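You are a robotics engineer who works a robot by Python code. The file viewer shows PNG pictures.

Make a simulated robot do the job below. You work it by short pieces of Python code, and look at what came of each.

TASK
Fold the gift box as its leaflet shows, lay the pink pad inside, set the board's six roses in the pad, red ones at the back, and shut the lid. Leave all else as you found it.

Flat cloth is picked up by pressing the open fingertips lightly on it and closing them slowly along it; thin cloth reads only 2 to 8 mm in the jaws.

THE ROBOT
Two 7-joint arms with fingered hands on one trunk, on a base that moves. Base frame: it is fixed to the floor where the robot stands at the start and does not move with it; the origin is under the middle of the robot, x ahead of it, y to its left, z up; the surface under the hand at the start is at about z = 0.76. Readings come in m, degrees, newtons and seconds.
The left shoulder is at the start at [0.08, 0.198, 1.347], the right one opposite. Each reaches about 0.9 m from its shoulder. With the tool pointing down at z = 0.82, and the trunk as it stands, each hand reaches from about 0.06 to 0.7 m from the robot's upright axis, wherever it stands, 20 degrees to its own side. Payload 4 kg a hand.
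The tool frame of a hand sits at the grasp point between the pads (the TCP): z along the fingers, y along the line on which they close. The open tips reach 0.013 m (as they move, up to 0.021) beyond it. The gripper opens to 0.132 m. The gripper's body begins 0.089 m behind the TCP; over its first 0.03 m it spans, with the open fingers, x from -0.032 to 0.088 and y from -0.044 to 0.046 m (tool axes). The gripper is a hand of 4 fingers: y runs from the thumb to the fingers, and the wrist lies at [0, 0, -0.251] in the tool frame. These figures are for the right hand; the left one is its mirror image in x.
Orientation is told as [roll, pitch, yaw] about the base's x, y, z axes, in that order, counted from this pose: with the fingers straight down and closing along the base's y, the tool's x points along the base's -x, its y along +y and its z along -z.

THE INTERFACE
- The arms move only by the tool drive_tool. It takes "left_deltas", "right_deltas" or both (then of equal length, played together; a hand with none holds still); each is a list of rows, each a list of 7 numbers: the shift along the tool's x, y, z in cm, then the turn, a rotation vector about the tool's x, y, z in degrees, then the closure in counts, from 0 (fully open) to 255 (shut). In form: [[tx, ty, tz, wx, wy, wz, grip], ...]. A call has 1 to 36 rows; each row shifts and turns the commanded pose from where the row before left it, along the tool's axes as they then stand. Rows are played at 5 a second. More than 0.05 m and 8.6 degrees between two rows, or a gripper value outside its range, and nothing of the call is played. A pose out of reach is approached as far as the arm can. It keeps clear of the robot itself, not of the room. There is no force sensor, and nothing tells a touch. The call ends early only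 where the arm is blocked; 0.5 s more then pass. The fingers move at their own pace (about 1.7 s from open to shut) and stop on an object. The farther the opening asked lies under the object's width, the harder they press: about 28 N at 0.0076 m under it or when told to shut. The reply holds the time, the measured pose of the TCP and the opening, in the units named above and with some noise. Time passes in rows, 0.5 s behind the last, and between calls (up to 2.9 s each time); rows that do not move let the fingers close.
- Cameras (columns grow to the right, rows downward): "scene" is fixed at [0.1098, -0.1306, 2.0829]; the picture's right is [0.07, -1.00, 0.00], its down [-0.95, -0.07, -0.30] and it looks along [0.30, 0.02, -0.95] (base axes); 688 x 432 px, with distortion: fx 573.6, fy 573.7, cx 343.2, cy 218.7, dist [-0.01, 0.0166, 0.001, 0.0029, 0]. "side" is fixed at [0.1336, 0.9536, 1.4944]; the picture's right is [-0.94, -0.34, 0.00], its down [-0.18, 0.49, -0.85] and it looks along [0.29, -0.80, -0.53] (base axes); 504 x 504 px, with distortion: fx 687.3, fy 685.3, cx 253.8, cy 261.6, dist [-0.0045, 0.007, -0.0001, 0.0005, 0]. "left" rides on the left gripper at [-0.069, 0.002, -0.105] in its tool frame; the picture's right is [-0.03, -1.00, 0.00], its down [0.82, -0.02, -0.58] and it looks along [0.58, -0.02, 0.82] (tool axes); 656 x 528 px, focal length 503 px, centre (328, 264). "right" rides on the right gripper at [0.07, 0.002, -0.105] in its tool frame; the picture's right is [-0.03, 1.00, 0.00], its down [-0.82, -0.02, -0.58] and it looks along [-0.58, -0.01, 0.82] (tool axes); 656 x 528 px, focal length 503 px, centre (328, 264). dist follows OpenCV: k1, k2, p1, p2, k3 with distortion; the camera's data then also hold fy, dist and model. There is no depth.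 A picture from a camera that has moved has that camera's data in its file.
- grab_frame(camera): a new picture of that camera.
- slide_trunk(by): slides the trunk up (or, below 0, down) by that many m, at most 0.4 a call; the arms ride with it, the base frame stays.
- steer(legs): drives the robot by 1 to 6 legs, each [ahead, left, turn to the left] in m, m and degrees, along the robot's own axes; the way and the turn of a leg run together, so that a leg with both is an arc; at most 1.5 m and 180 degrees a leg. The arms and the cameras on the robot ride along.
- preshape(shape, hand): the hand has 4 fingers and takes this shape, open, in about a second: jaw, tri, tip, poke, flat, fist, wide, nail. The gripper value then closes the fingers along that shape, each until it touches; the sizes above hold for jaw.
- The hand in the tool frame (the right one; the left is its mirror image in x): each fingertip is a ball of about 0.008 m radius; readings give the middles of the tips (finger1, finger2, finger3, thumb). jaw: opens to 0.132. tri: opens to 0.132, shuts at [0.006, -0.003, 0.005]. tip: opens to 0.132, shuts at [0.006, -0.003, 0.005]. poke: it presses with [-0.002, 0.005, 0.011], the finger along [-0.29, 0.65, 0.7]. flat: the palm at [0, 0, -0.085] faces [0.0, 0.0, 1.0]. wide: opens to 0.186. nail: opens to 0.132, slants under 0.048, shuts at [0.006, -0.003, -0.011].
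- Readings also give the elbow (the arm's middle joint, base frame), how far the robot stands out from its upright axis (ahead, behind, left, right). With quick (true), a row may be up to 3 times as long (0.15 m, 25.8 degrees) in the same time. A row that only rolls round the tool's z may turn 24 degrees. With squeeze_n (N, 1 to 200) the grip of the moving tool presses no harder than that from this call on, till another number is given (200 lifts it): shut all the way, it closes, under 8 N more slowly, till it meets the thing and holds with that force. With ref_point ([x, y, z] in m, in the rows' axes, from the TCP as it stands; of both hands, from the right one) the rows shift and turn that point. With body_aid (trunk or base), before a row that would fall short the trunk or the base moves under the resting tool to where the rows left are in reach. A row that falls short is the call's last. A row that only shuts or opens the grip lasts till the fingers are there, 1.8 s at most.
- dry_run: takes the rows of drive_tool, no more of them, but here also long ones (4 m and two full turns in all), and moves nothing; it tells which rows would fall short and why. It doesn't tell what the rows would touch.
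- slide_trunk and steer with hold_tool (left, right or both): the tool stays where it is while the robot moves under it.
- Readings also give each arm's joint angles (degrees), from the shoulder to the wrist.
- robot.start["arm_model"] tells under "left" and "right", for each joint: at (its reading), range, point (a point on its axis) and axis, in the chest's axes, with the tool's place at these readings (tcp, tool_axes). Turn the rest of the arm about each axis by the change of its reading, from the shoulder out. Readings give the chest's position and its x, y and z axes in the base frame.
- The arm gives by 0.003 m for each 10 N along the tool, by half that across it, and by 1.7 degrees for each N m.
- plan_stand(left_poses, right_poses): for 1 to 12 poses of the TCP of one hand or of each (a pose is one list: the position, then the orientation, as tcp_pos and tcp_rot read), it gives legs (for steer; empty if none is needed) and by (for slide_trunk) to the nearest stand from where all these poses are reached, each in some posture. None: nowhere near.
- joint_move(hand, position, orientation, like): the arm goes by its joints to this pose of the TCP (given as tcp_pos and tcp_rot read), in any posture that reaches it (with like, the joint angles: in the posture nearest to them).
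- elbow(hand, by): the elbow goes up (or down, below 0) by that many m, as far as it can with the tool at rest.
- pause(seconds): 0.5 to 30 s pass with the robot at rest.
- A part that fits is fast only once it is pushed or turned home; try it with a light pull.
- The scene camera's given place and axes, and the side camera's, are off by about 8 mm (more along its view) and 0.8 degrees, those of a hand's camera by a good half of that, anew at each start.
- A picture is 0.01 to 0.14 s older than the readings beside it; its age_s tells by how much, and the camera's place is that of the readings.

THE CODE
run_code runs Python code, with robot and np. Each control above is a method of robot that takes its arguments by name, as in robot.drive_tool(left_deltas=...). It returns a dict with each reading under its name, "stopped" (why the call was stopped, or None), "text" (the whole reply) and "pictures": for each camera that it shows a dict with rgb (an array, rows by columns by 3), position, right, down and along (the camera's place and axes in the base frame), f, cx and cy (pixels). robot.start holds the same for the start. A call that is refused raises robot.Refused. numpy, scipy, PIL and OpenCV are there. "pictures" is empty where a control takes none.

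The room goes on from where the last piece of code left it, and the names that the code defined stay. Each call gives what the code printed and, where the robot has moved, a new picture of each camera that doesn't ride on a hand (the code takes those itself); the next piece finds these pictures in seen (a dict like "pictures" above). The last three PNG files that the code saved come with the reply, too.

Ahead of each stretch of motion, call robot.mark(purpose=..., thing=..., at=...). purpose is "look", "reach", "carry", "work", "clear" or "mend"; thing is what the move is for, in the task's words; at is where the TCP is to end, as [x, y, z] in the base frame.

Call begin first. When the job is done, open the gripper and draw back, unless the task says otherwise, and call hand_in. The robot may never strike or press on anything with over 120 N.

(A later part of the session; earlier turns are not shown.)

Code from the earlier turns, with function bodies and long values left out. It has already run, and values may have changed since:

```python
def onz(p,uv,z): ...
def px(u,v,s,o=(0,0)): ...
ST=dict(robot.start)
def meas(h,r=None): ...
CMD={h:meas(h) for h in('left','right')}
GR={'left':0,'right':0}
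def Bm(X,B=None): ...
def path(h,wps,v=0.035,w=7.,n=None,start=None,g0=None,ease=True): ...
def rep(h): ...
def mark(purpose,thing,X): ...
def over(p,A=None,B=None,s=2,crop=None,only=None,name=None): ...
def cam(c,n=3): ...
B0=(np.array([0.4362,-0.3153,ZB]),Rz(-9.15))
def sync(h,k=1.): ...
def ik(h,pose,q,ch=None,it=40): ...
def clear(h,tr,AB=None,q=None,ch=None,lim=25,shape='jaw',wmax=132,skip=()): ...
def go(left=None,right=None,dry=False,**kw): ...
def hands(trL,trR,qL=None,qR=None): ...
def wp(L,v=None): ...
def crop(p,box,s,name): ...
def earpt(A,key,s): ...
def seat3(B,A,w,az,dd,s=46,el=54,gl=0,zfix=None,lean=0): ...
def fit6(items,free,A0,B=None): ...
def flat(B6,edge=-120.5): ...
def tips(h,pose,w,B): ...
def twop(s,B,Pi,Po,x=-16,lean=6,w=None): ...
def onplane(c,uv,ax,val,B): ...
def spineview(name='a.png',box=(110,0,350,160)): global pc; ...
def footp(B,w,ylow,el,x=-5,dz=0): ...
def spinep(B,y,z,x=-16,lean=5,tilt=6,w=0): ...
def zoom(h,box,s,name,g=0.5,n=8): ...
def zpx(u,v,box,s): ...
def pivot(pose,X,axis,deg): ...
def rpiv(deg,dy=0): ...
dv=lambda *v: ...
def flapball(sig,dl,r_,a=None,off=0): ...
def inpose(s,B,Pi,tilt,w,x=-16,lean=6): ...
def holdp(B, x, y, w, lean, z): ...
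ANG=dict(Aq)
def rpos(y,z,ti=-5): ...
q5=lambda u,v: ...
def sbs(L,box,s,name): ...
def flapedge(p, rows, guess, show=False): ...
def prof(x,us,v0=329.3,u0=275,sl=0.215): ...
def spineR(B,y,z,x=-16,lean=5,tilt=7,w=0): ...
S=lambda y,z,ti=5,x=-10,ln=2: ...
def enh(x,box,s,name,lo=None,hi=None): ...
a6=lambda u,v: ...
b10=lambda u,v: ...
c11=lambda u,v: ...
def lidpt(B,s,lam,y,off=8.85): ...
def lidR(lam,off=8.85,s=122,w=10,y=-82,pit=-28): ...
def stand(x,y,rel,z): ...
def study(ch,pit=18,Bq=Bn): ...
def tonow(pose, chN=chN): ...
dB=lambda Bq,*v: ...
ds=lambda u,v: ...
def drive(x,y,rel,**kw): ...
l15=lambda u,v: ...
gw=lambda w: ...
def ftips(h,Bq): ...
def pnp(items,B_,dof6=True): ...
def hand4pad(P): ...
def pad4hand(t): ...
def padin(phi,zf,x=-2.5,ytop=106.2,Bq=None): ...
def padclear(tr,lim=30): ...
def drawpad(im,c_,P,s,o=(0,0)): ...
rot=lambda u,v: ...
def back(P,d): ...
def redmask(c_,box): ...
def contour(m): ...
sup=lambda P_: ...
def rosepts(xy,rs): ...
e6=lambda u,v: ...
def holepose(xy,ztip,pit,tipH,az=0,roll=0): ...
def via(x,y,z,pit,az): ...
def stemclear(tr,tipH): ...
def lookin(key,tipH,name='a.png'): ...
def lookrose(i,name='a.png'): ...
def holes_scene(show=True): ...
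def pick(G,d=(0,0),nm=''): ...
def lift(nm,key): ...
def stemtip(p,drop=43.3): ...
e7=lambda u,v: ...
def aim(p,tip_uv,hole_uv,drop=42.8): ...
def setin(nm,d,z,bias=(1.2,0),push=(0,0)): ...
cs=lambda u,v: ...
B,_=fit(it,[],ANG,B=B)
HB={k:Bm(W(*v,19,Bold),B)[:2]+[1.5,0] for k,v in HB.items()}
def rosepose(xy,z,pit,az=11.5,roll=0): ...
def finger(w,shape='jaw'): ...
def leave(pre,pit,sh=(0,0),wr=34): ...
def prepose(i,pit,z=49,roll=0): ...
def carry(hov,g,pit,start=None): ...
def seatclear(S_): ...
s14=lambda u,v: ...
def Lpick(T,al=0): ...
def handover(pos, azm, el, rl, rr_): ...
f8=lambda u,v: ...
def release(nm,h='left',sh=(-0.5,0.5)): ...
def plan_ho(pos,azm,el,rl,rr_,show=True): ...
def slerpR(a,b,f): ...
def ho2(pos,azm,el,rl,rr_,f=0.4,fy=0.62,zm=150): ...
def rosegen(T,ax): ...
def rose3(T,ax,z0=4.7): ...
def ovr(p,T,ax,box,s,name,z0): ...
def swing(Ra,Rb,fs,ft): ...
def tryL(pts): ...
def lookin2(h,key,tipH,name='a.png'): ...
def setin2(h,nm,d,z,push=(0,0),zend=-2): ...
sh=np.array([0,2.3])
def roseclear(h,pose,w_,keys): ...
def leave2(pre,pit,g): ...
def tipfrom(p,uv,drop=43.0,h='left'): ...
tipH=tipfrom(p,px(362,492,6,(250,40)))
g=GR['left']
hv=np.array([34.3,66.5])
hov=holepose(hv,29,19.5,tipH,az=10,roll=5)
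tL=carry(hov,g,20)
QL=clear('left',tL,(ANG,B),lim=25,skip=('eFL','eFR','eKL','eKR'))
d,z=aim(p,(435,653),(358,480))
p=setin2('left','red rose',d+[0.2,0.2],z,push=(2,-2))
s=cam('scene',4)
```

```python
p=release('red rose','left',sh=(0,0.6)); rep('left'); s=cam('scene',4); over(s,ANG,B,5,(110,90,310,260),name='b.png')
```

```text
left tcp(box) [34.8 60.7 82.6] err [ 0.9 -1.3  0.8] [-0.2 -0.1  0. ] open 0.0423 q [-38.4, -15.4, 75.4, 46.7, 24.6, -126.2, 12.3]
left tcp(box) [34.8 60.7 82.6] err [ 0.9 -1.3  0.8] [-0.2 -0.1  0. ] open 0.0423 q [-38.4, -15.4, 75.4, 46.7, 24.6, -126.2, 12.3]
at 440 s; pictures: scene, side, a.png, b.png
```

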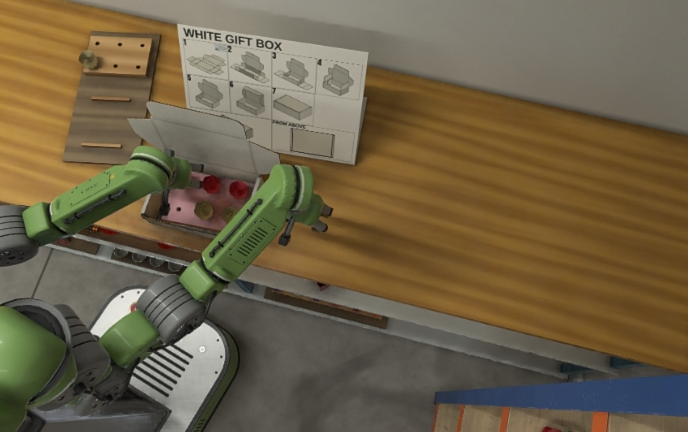

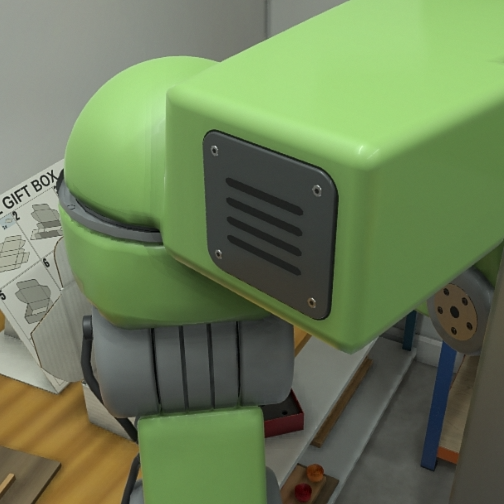

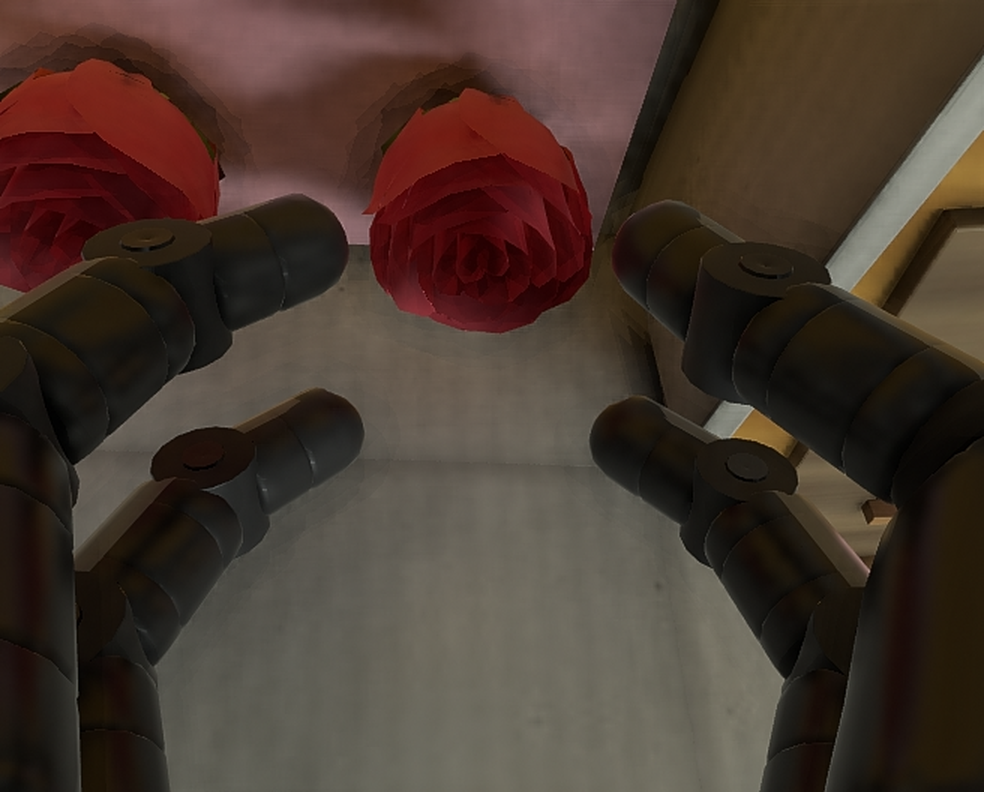

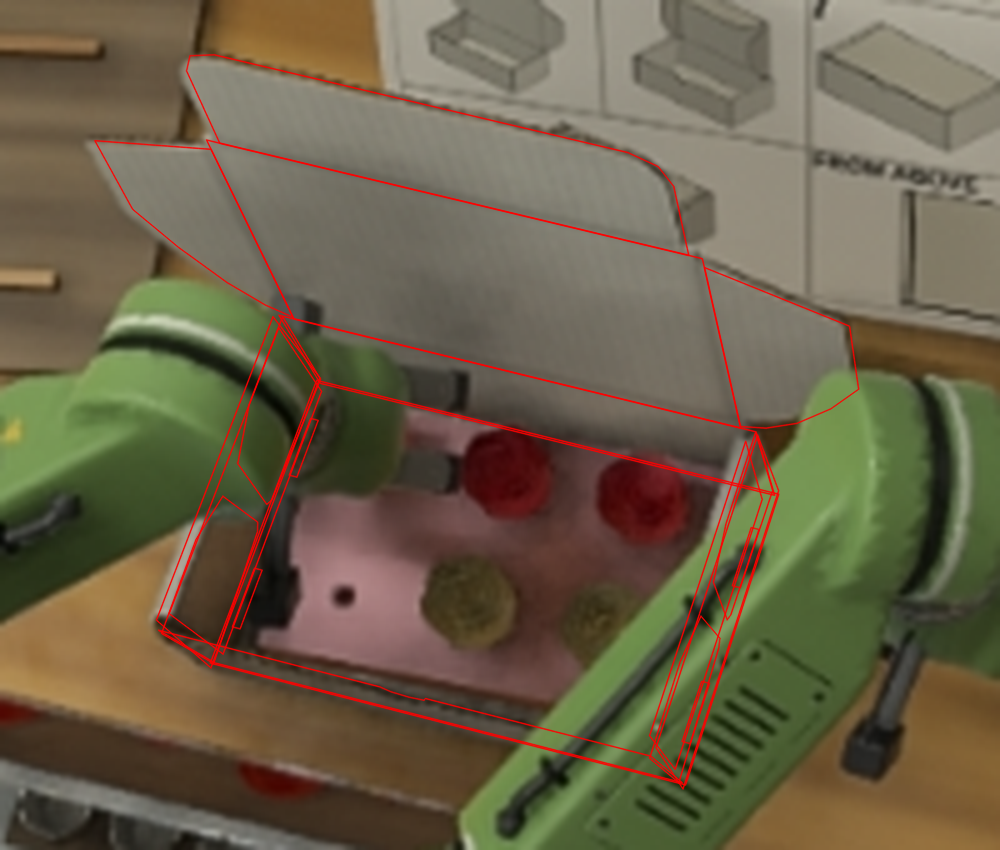

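```python
sync('left'); g=GR['left']
G0,pre0=prepose(0,9)
c0=CMD['left']; top=(c0[0]+dB(B,-10,6,28),c0[1])
Lw=[via(32,785,120,8,6),via(165,900,112,9,10),(pre0[0]+dB(B0,-28,-10,20),pre0[1])]
tL=path('left',wp([top+(g,)],0.025)+wp([a+(g,) for a in Lw],0.043)+wp([pre0+(g,)],0.025),w=7)
QL=clear('left',tL,(ANG,B),lim=25,skip=('eFL','eFR','eKL','eKR')); print(QL[:,:2].round().astype(int).T.tolist(),len(tL))
tH=np.array([-6.3,0,47.7])
for az in(-90,-80,-100):
  for roll in (0,4,-4):
    S_=holepose((-25,68),1,9,tH,az=az,roll=roll); HB[(1,1)]=np.array([41,68.]); HB[(-1,0)]=np.array([-25,0.]); HB[(1,0)]=np.array([41,0.])
    print(az,roll,roseclear('left',S_,42,[(1,1),(1,0),(-1,0)]),ik('left',S_,[-15,-25,64,72,54,-135,-80])[0].round(),end=' '); seatclear(S_)
go(left=tL+[G0+(g,)],dry=True)
```

```text
left maxerr 0.0 at 12 margins [ 68.  31.  14.  43. 107.  14. 131.] end [  19.   27.   34.   45.   40. -120.  -41.] maxstep 9.0
   {'lid/tip': (19, 0), 'bL/tip': (23, 0), 'K/tip': (24, 0), 'lid/fing': (24, 0)}
[[-39, -39, -37, -31, -23, -15, -10, -4, 0, 5, 8, 12, 15, 17, 18, 18, 19], [-15, -17, -20, -26, -31, -34, -35, -32, -26, -18, -10, -3, 6, 14, 21, 25, 27]] 17
-90 0 {(1, 1): 2, (1, 0): 30, (-1, 0): 30} [ -28.  -21.   62.   70.   56. -133.  -86.] [{'F': 7}, {'F': 2}]
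-90 4 {(1, 1): 7, (1, 0): 33, (-1, 0): 28} [ -31.  -23.   60.   75.   50. -130.  -87.] [{'F': 1}, {'F': -4}]
-90 -4 {(1, 1): -2, (1, 0): 28, (-1, 0): 28} [ -26.  -18.   63.   65.   61. -136.  -84.] [{'F': 13}, {'F': 7}]
-80 0 {(1, 1): -1, (1, 0): 36, (-1, 0): 24} [ -29.  -22.   63.   71.   53. -131.  -77.] [{'F': 4, 'bL': 9}, {'F': -2, 'bL': 8}]
-80 4 {(1, 1): 4, (1, 0): 38, (-1, 0): 25} [ -32.  -24.   61.   75.   47. -128.  -77.] [{'F': -2, 'bL': 10}, {'F': -7, 'bL': 9}]
-80 -4 {(1, 1): -5, (1, 0): 35, (-1, 0): 23} [ -27.  -20.   64.   66.   58. -133.  -76.] [{'F': 9, 'bL': 7}, {'F': 4, 'bL': 6}]
-100 0 {(1, 1): -4, (1, 0): 26, (-1, 0): 24} [ -28.  -19.   61.   70.   58. -135.  -94.] [{'F': 7, 'bL': 9}, {'F': 2, 'bL': 8}]
-100 4 {(1, 1): 1, (1, 0): 29, (-1, 0): 23} [ -30.  -22.   59.   75.   53. -131.  -96.] [{'F': 1, 'bL': 7}, {'F': -4, 'bL': 6}]
-100 -4 {(1, 1): -8, (1, 0): 22, (-1, 0): 25} [ -26.  -16.   62.   64.   63. -138.  -92.] [{'F': 13, 'bL': 10}, {'F': 7, 'bL': 9}]
dry 18 every row is in reach
left fingertips at the last pose, as now bent (base frame): [[0.855, 0.571, 0.807], [0.891, 0.571, 0.813], [0.889, 0.629, 0.813], [0.852, 0.628, 0.807]]
at 440 s; pictures: scene, side
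```

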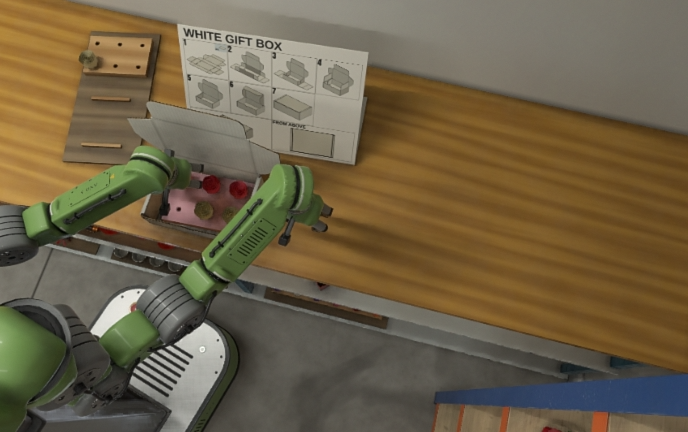

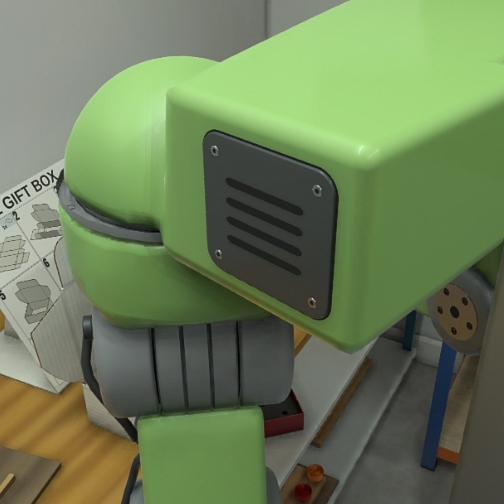

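```python
G0,pre0=prepose(0,9,roll=-1.5)
Lw=[via(32,785,120,8,6),via(165,900,112,9,10),(pre0[0]+dB(B0,-28,-10,20),pre0[1])]
tL=path('left',wp([top+(g,)],0.025)+wp([a+(g,) for a in Lw],0.043)+wp([pre0+(g,)],0.025),w=7)
mark('reach','cream rose',G0[0]); go(left=tL); p=lookrose(0,'a.png'); s=cam('scene',6); over(s,ANG,B,5,(110,90,310,260),name='b.png'); crop(s,(110,90,310,260),5,'c.png'); hs=holes_scene()
```

```text
left tcp(box) [281.8 411.3  82.2] err [-1.2  2.4 -1.7] [-0.   0.2 -0.1] open 0.0427 q [19.5, 22.7, 47.6, 31.1, 37.5, -112.9, -45.9]
{(-1, 1): [-0.5, 0.4]}
at 445 s; pictures: scene, side, a.png, b.png, c.png
```

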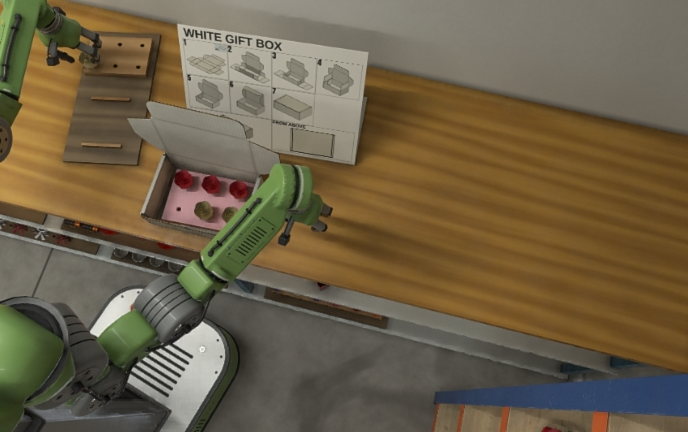

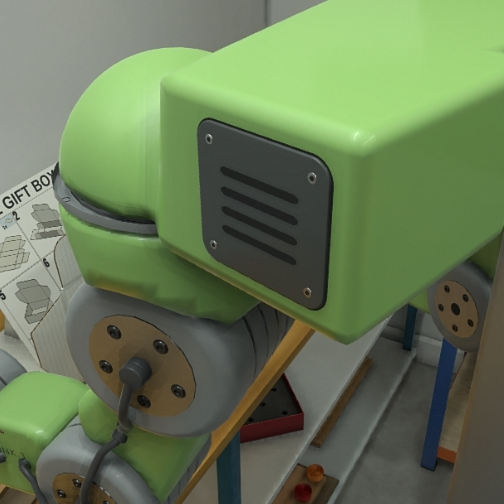

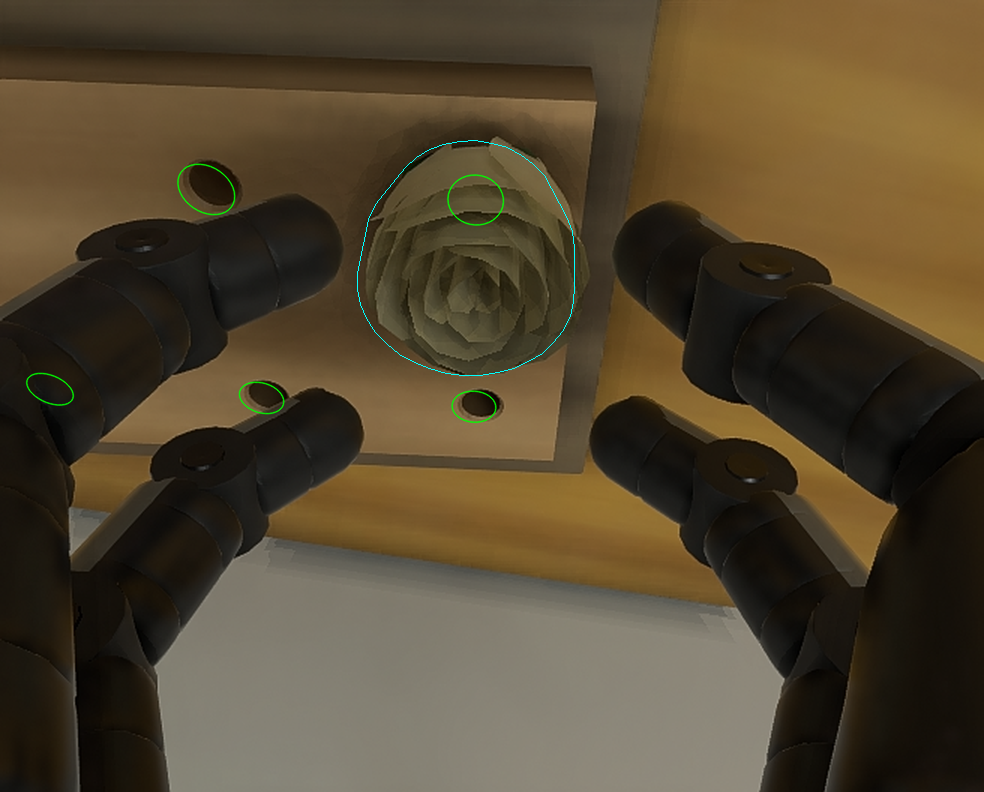

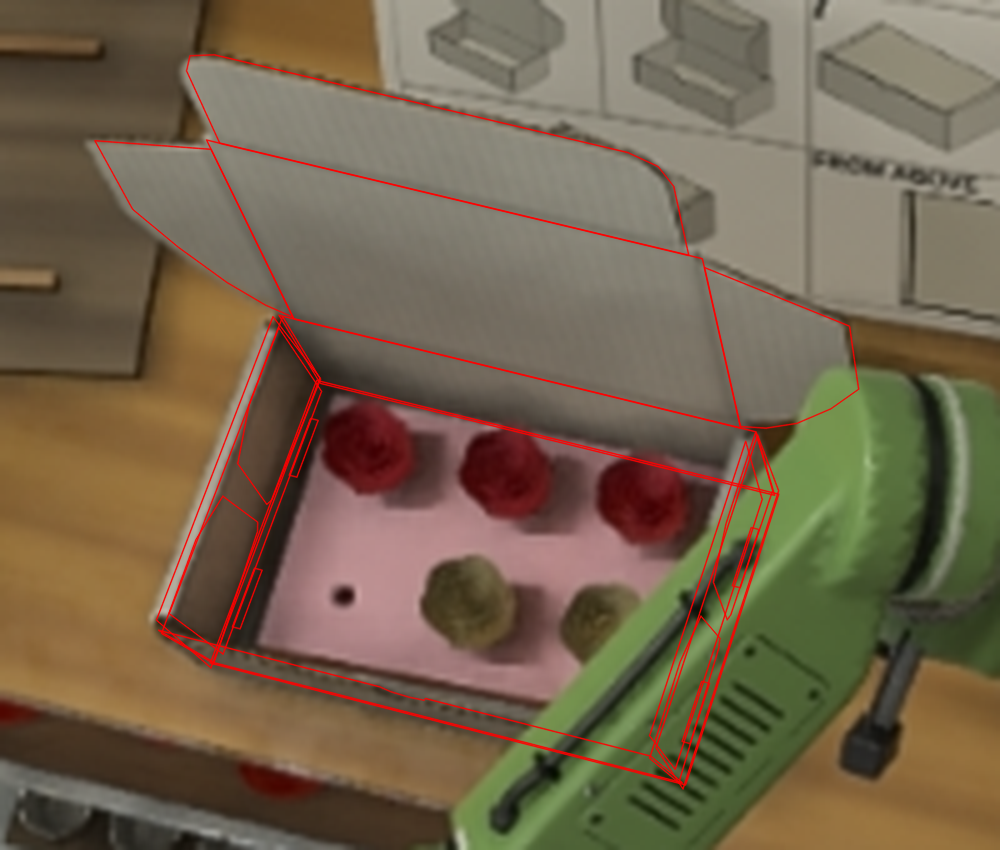

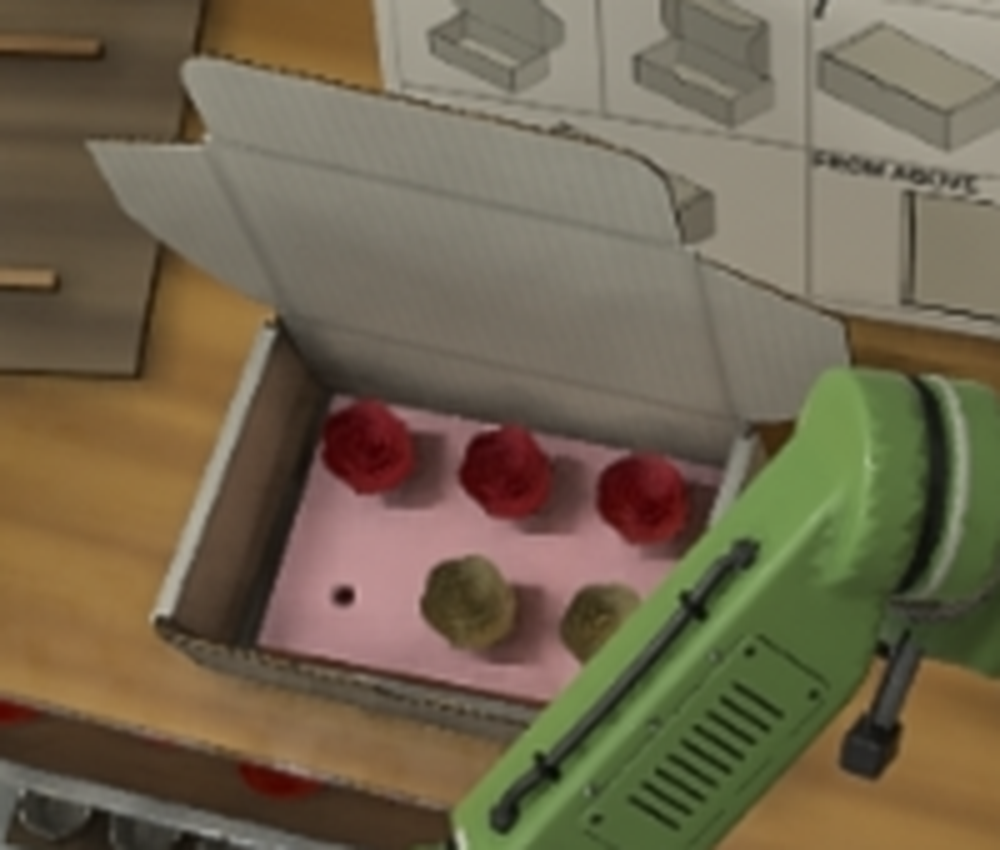

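```python
Hg=pick(G0,(-0.5,1.6)); p=lift('cream rose',(-1,1))
try: tipH=stemtip(p); print(tipH)
except Exception as e: print(e)
```

```text
left tcp(box) [285.3 409.8  54.5] err [ 0.8 -0.6  0.6] [-0.   0.2 -0.2] open 0.0427 q [19.4, 23.8, 43.2, 30.8, 34.9, -107.7, -48.4]
left tcp(box) [285.3 409.7  54.4] err [ 0.8 -0.7  0.5] [-0.   0.2 -0.2] open 0.0284 q [19.4, 23.8, 43.2, 30.8, 34.9, -107.7, -48.4]
[[-0.0181, 0.021, 0.0052], [0.0183, 0.02, 0.0052], [0.0179, -0.0212, 0.0046], [-0.0195, -0.0208, 0.0053]]
left tcp(box) [285.1 409.8  98.1] err [ 0.6 -0.6  0.2] [-0.   0.2 -0.1] open 0.0284 q [19.4, 23.9, 47.0, 33.0, 39.4, -116.4, -43.9]
code276:3: RuntimeWarning: Mean of empty slice.
  n,lab,st,_=cv2.connectedComponentsWithStats(m); k=1+st[1:,4].argmax(); ys,xs=np.nonzero(lab==k); v=ys.min(); u=xs[(ys>=v+5)&(ys<=v+12)].mean()
numpy/_core/_methods.py:144: RuntimeWarning: invalid value encountered in scalar divide
  ret = ret.dtype.type(ret / rcount)
stem px nan 143 rel cage [nan nan nan]
[nan nan nan]
at 449 s; pictures: scene, side, a.png, b.png
```

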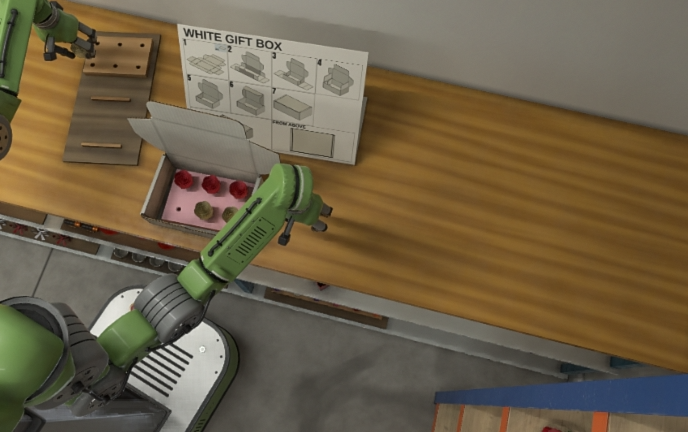

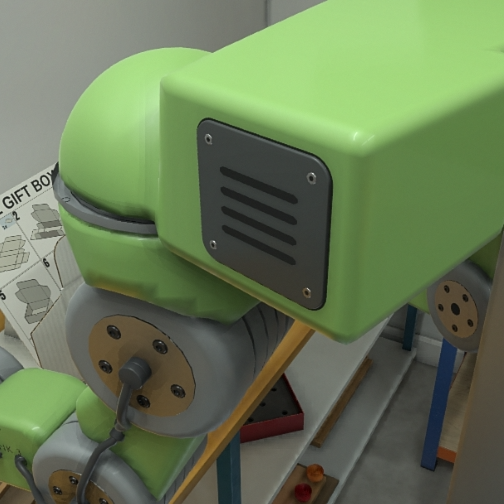

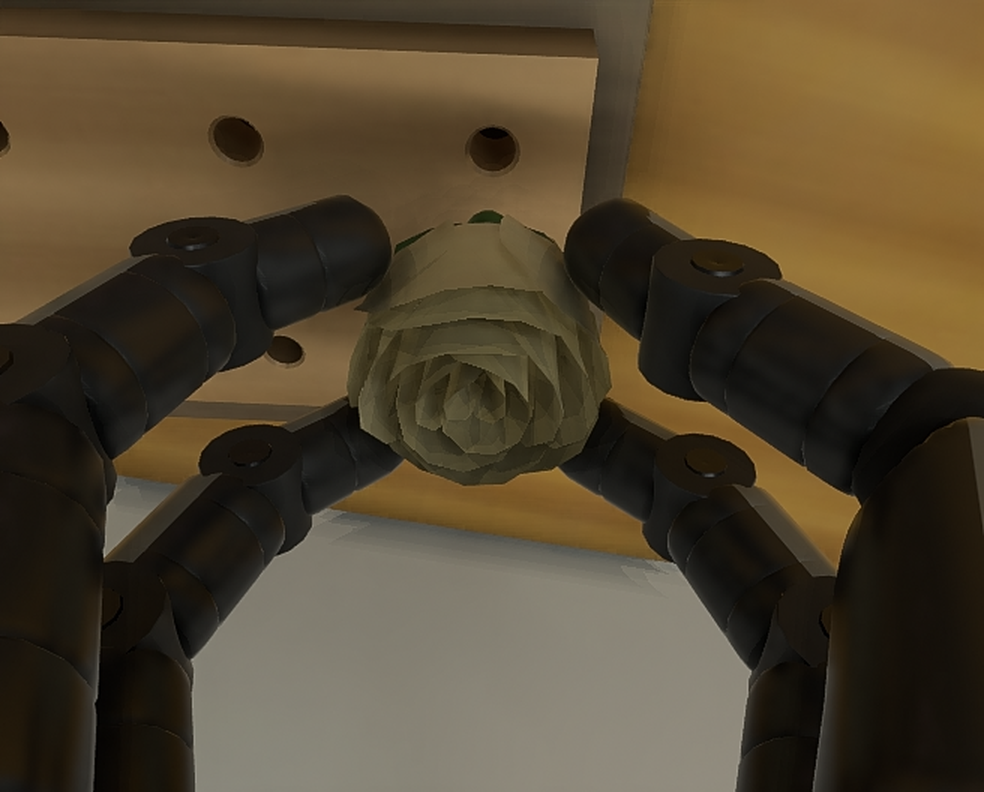

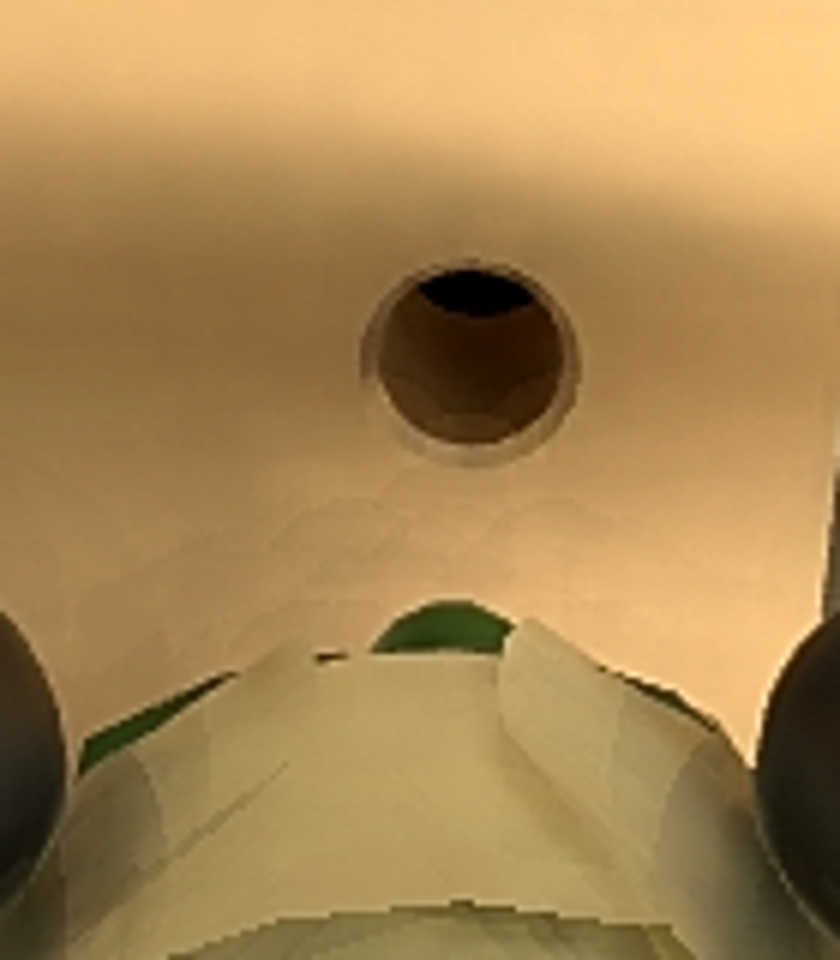

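```python
tipH=tipfrom(p,px(452,600,6,(250,40)),43.6); print(tipH)
sync('left'); g=GR['left']
hv=np.array([-31.0,61.8]); hov=holepose(hv,29,9,tipH,az=-90,roll=-1.5)
top=(hov[0]+dB(B,6,4,58),hov[1])
for vs in ([via(165,880,124,9,-8),via(26,780,136,8,-50)],[via(165,870,124,9,-20),via(22,775,134,6,-65)],[via(165,870,124,9,-5),via(26,775,134,6,-35)]):
    tL=path('left',wp([a+(g,) for a in vs],0.042)+wp([top+(g,)],0.036)+wp([hov+(g,)],0.022),w=7.5)
    stemclear(tL,tipH); QL=clear('left',tL,(ANG,B),lim=25,skip=('eFL','eFR','eKL','eKR')); print(QL[:,:2].round().astype(int).T.tolist(),len(tL))
```

```text
rel cage [  0.6   0.1 -43.6]
[-6.09463406 -1.10803844 48.16164238]
  stem {'F': 47, 'K': 88, 'lid': 89, 'sL': 18, 'bL': 18, 'dL': 82, 'bR': 176}
left maxerr 0.1 at 18 margins [78. 29. 11. 33. 94. 12. 92.] end [ -29.  -20.   66.   68.   61. -139.  -80.] maxstep 8.0
   {'F/fing': (16, 21), 'F/tip': (19, 21)}
[[18, 16, 14, 11, 9, 7, 4, 2, 0, -3, -5, -8, -12, -17, -21, -24, -27, -28, -29, -29, -29, -29], [20, 12, 3, -4, -11, -17, -22, -26, -29, -33, -35, -37, -36, -34, -31, -27, -24, -22, -22, -22, -21, -20]] 22
  stem {'F': 47, 'K': 89, 'lid': 90, 'sL': 17, 'bL': 17, 'dL': 84, 'bR': 176}
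left maxerr 0.1 at 15 margins [78. 30.  9. 33. 93. 10. 92.] end [ -29.  -20.   66.   68.   61. -139.  -80.] maxstep 8.0
   {'F/fing': (16, 18), 'F/tip': (19, 18)}
[[18, 16, 14, 11, 9, 6, 4, 1, -1, -4, -8, -12, -18, -24, -27, -29, -29, -29, -29], [20, 12, 4, -3, -10, -16, -21, -25, -29, -33, -36, -36, -33, -27, -23, -22, -22, -21, -20]] 19
  stem {'F': 47, 'K': 88, 'lid': 90, 'sL': 16, 'bL': 17, 'dL': 82, 'bR': 176}
left maxerr 0.1 at 19 margins [78. 30. 11. 33. 95. 11. 92.] end [ -29.  -20.   66.   68.   61. -139.  -80.] maxstep 8.0
   {'F/fing': (16, 22), 'F/tip': (19, 22)}
[[18, 16, 14, 11, 8, 5, 2, -2, -6, -10, -13, -16, -18, -21, -23, -25, -26, -27, -28, -29, -29, -29, -29], [20, 13, 6, -2, -9, -16, -22, -27, -32, -35, -36, -35, -34, -32, -29, -27, -24, -23, -22, -22, -22, -21, -20]] 23
at 449 s; pictures: none, as the robot has not moved
```

```python
vs=[via(165,868,118,9,-20),via(26,772,126,6,-65)]
tL=path('left',wp([a+(g,) for a in vs],0.042)+wp([top+(g,)],0.036)+wp([hov+(g,)],0.022),w=7.5)
stemclear(tL,tipH); QL=clear('left',tL,(ANG,B),lim=25,skip=('eFL','eFR','eKL','eKR')); print(QL[:,:2].round().astype(int).T.tolist(),len(tL))
mark('carry','cream rose',hov[0]); go(left=tL)
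p=lookin((-1,1),tipH); enh(p,(250,30,390,170),7,'b.png')
```

```text
stem {'F': 47, 'K': 86, 'lid': 88, 'sL': 13, 'bL': 13, 'dL': 81, 'bR': 176}
left maxerr 0.1 at 15 margins [78. 32. 11. 33. 94. 11. 92.] end [ -29.  -20.   66.   68.   61. -139.  -80.] maxstep 8.0
   {'F/fing': (16, 18), 'F/tip': (19, 18)}
[[18, 16, 13, 11, 8, 6, 4, 1, -1, -4, -8, -12, -18, -24, -27, -29, -29, -29, -29], [20, 12, 4, -4, -10, -16, -21, -25, -28, -31, -34, -34, -32, -27, -23, -22, -22, -21, -20]] 19
left tcp(box) [-32.   63.1  78.3] err [-1.2 -0.2  0.8] [-0.1  0.1  0.1] open 0.0281 q [-29.0, -23.0, 70.2, 64.5, 58.4, -135.0, -82.8]
tip [-32.3  61.5  29.8] hole [-31.4  61.9]
at 454 s; pictures: scene, side, a.png, b.png
```

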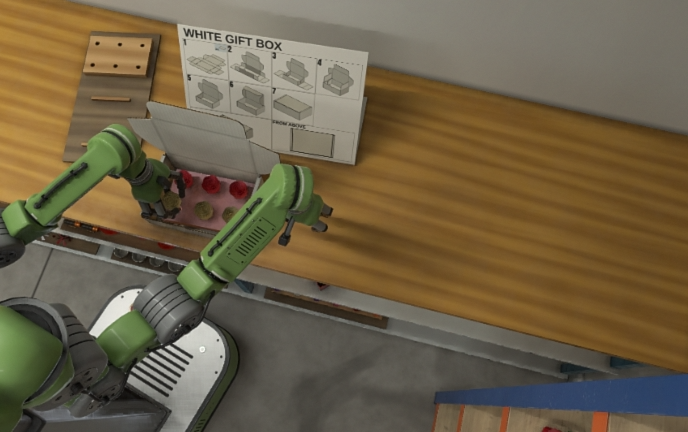

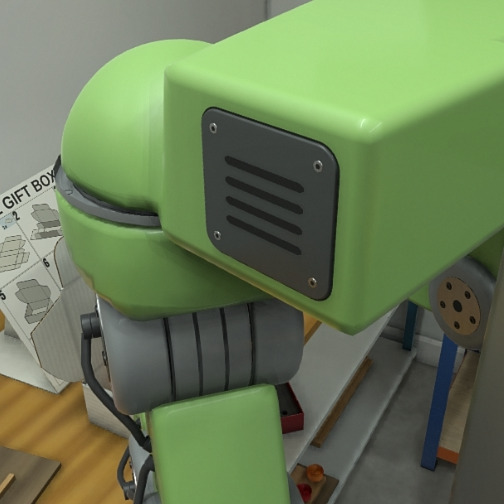

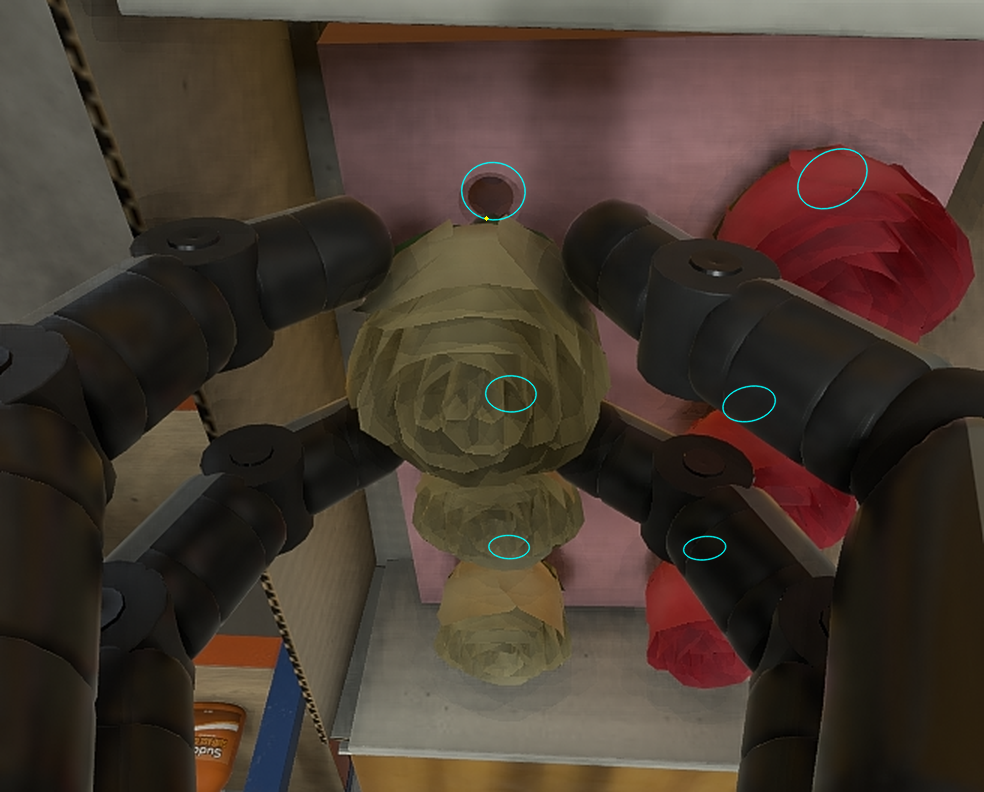

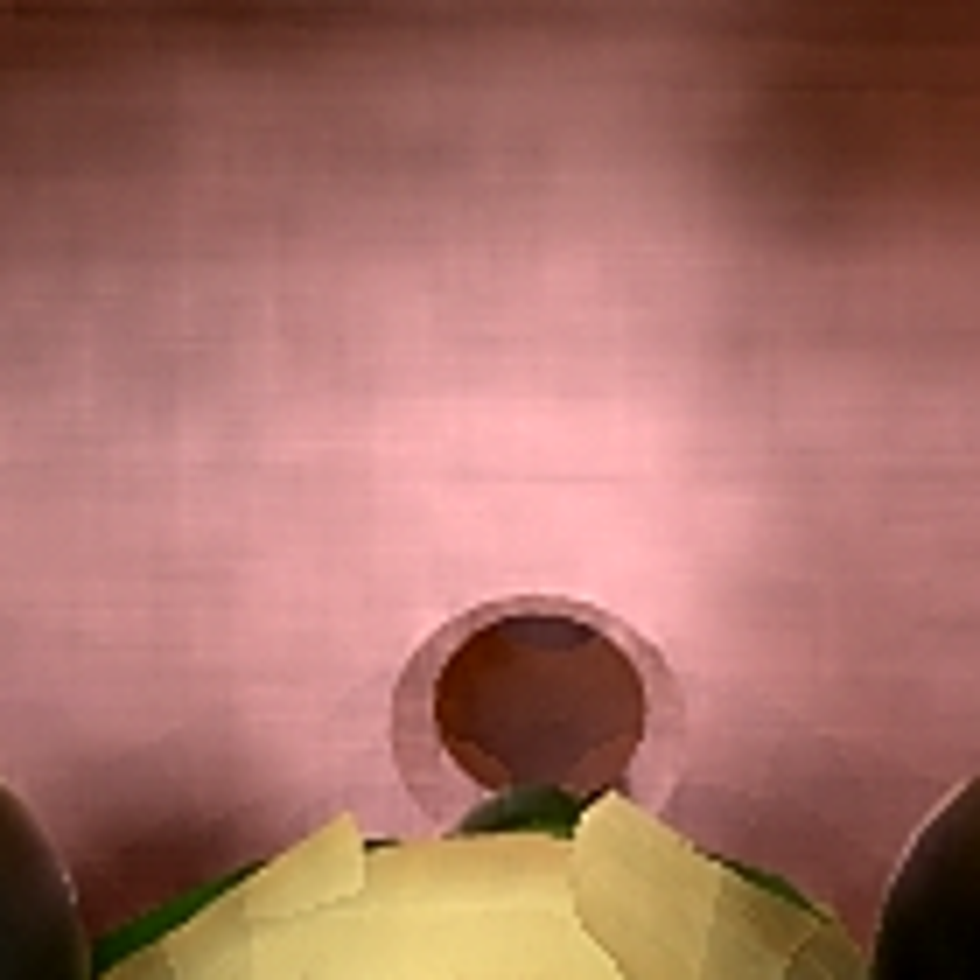

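```python
d,z=aim(p,(535,786),(540,708),drop=43.4); print(d,z)
def q(uv,z): return onplane(p,l15(*uv),2,z,B).round(1)
print('pad FL',q((319,44),19),'FR',q((423,603),19),'left edge',q((690,37),19),'right edge',q((645,606),19),'back',q((983,92),19),q((955,192),19))
print('left spine inner',q((120,15),74),q((700,32),74),q((983,38),74))
print('right spine inner/outer',q((352,741),74),q((735,760),74),q((352,754),74),q((735,769),74))
print('floor corner FR',q((378,563),0),'front floor',q((300,110),0),q((370,520),0))
print('front top',q((70,20),73.5),q((135,225),73.5),q((325,738),73.5))
```

```text
tip [-31.9  60.9  30. ] hole [-32.   59.6  17. ]
[-0.09425436 -1.32631671] 30.0
pad FL [-65.7  91.9  19. ] FR [ -53.9 -113.7   19. ] left edge [ 5.  95.8 19. ] right edge [  30.4 -108.7   19. ] back [63.9 87.6 19. ] [68.1 66.2 19. ]
left spine inner [-75.7 114.2  74. ] [ -6.1 114.8  74. ] [ 27.2 115.3  74. ]
right spine inner/outer [ -71.2 -106.9   74. ] [  53.5 -108.1   74. ] [ -72.4 -118.2   74. ] [  55.4 -115.8   74. ]
floor corner FR [ -74.2 -117.     0. ] front floor [-76.9  70.1   0. ] [-74.8 -88.    0. ]
front top [-82.4 113.3  73.5] [-83.2  84.6  73.5] [ -80.1 -106.8   73.5]
at 454 s; pictures: none, as the robot has not moved
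```

```python
sync('left'); c0=CMD['left']; g=GR['left']; d=np.array([0.0,-1.5]); push=np.array([6.2,10.2])
Ls=[(d*0.8,z-3),(d,z-8.5),(d,13),(d+0.05*push,9),(d+0.35*push,7.5),(d+0.75*push,7),(d+push,5.5),(d+push,2),(d+push,-2.3)]
tl=[(c0[0]+dv(a[0],a[1],zz-z),c0[1],g) for a,zz in Ls]; mark('work','cream rose',tl[-1][0])
go(left=tl); print(ST['left_fingertips'],'cage',Bm(meas('left')[0]+meas('left')[1]@[0,0,.005],B))
p=cam('left',3); crop(p,(0,0,656,528),1.5,'a.png'); s=cam('scene',4); over(s,ANG,B,5,(110,90,310,260),name='b.png')
```

```text
left tcp(box) [-25.5  71.5  48.6] err [ 0.3 -0.3  2.6] [-0.1 -0.3  0.1] open 0.0284 q [-27.6, -22.3, 64.8, 66.1, 54.4, -129.6, -88.4]
[[-0.0184, 0.0209, 0.0038], [0.0172, 0.0185, 0.0047], [0.0178, -0.0203, 0.004], [-0.0193, -0.0202, 0.005]] cage [-25.6  70.7  43.7]
at 456 s; pictures: scene, side, a.png, b.png
```

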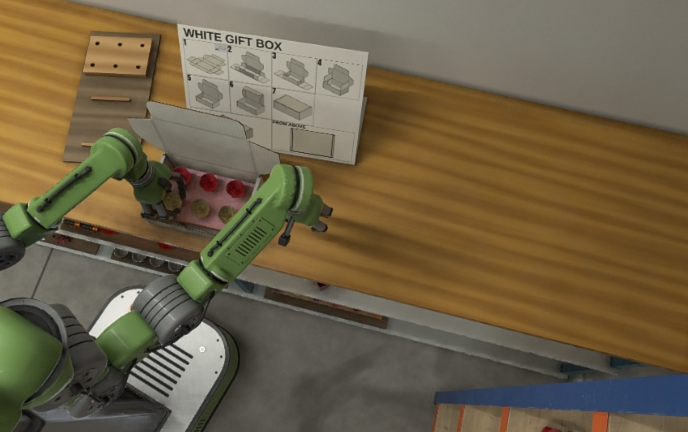

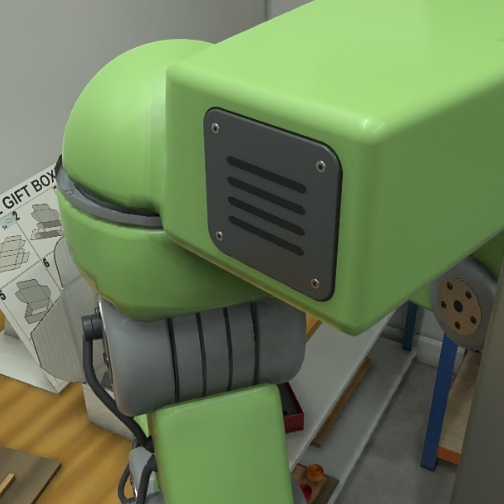

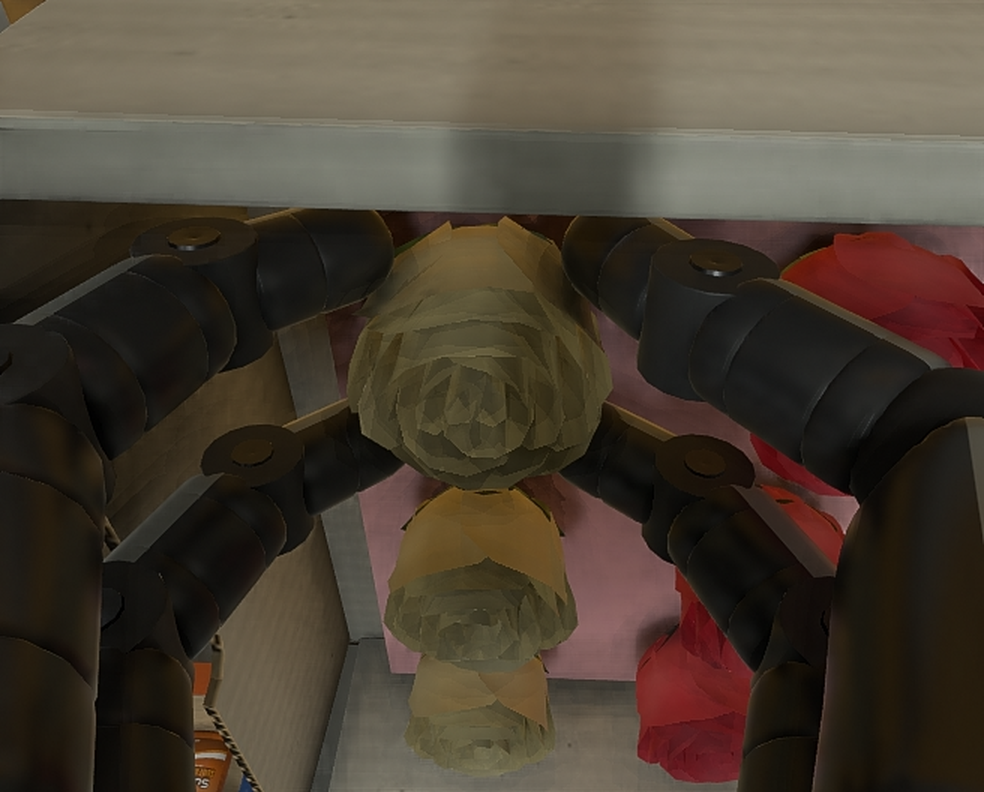

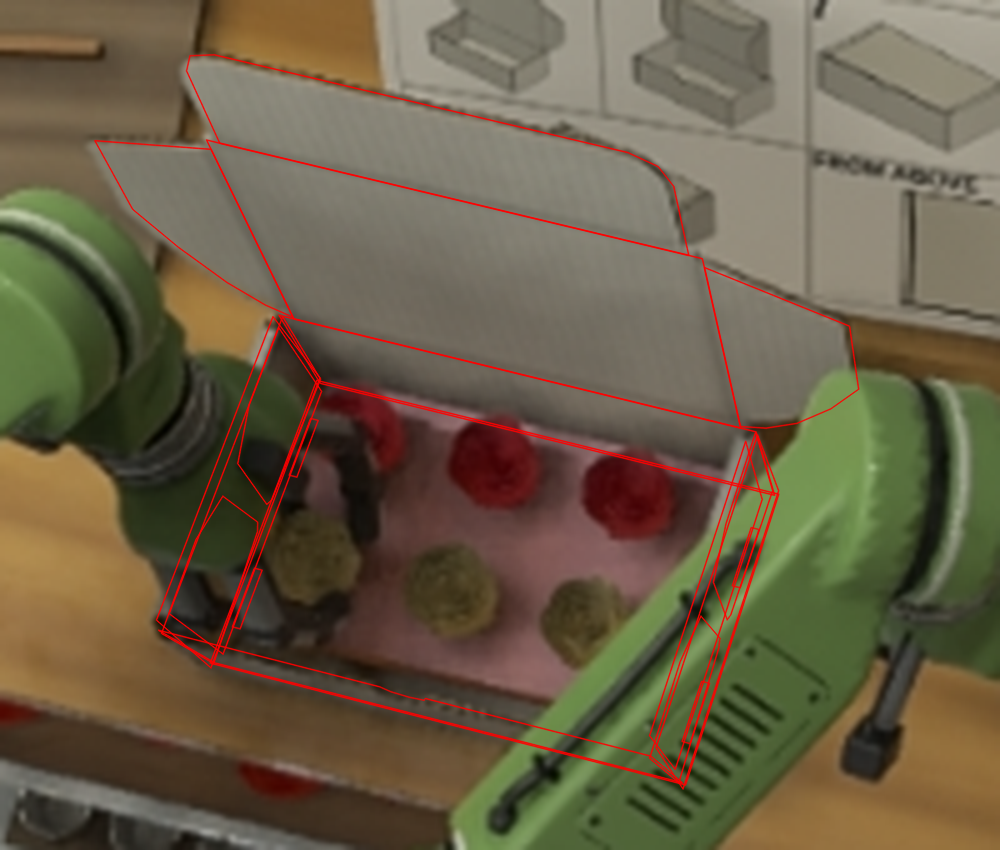

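```python
print('pad FR',q((392,673),19),'right edge',q((635,682),19),'front edge',q((360,505),19),'floor corner',q((352,641),0),'left spine',q((100,202),74),q((900,223),74))
p=release('cream rose','left',sh=(0.6,0)); rep('left'); s=cam('scene',4); over(s,ANG,B,5,(110,90,310,260),name='b.png')
```

```text
pad FR [ -55.  -101.9   19. ] right edge [  30.5 -101.7   19. ] front edge [-56.8  -5.6  19. ] floor corner [ -73.8 -116.6    0. ] left spine [-62.1 115.   74. ] [ 16.7 115.9  74. ]
left tcp(box) [-24.2  71.6  82.9] err [ 1.  -0.2 -1.2] [-0.  -0.2  0.2] open 0.0409 q [-27.6, -23.9, 71.7, 64.6, 59.0, -136.2, -83.3]
left tcp(box) [-24.2  71.6  82.9] err [ 1.  -0.2 -1.2] [-0.  -0.2  0.2] open 0.0409 q [-27.6, -23.9, 71.7, 64.6, 59.0, -136.2, -83.3]
at 458 s; pictures: scene, side, a.png, b.png
```

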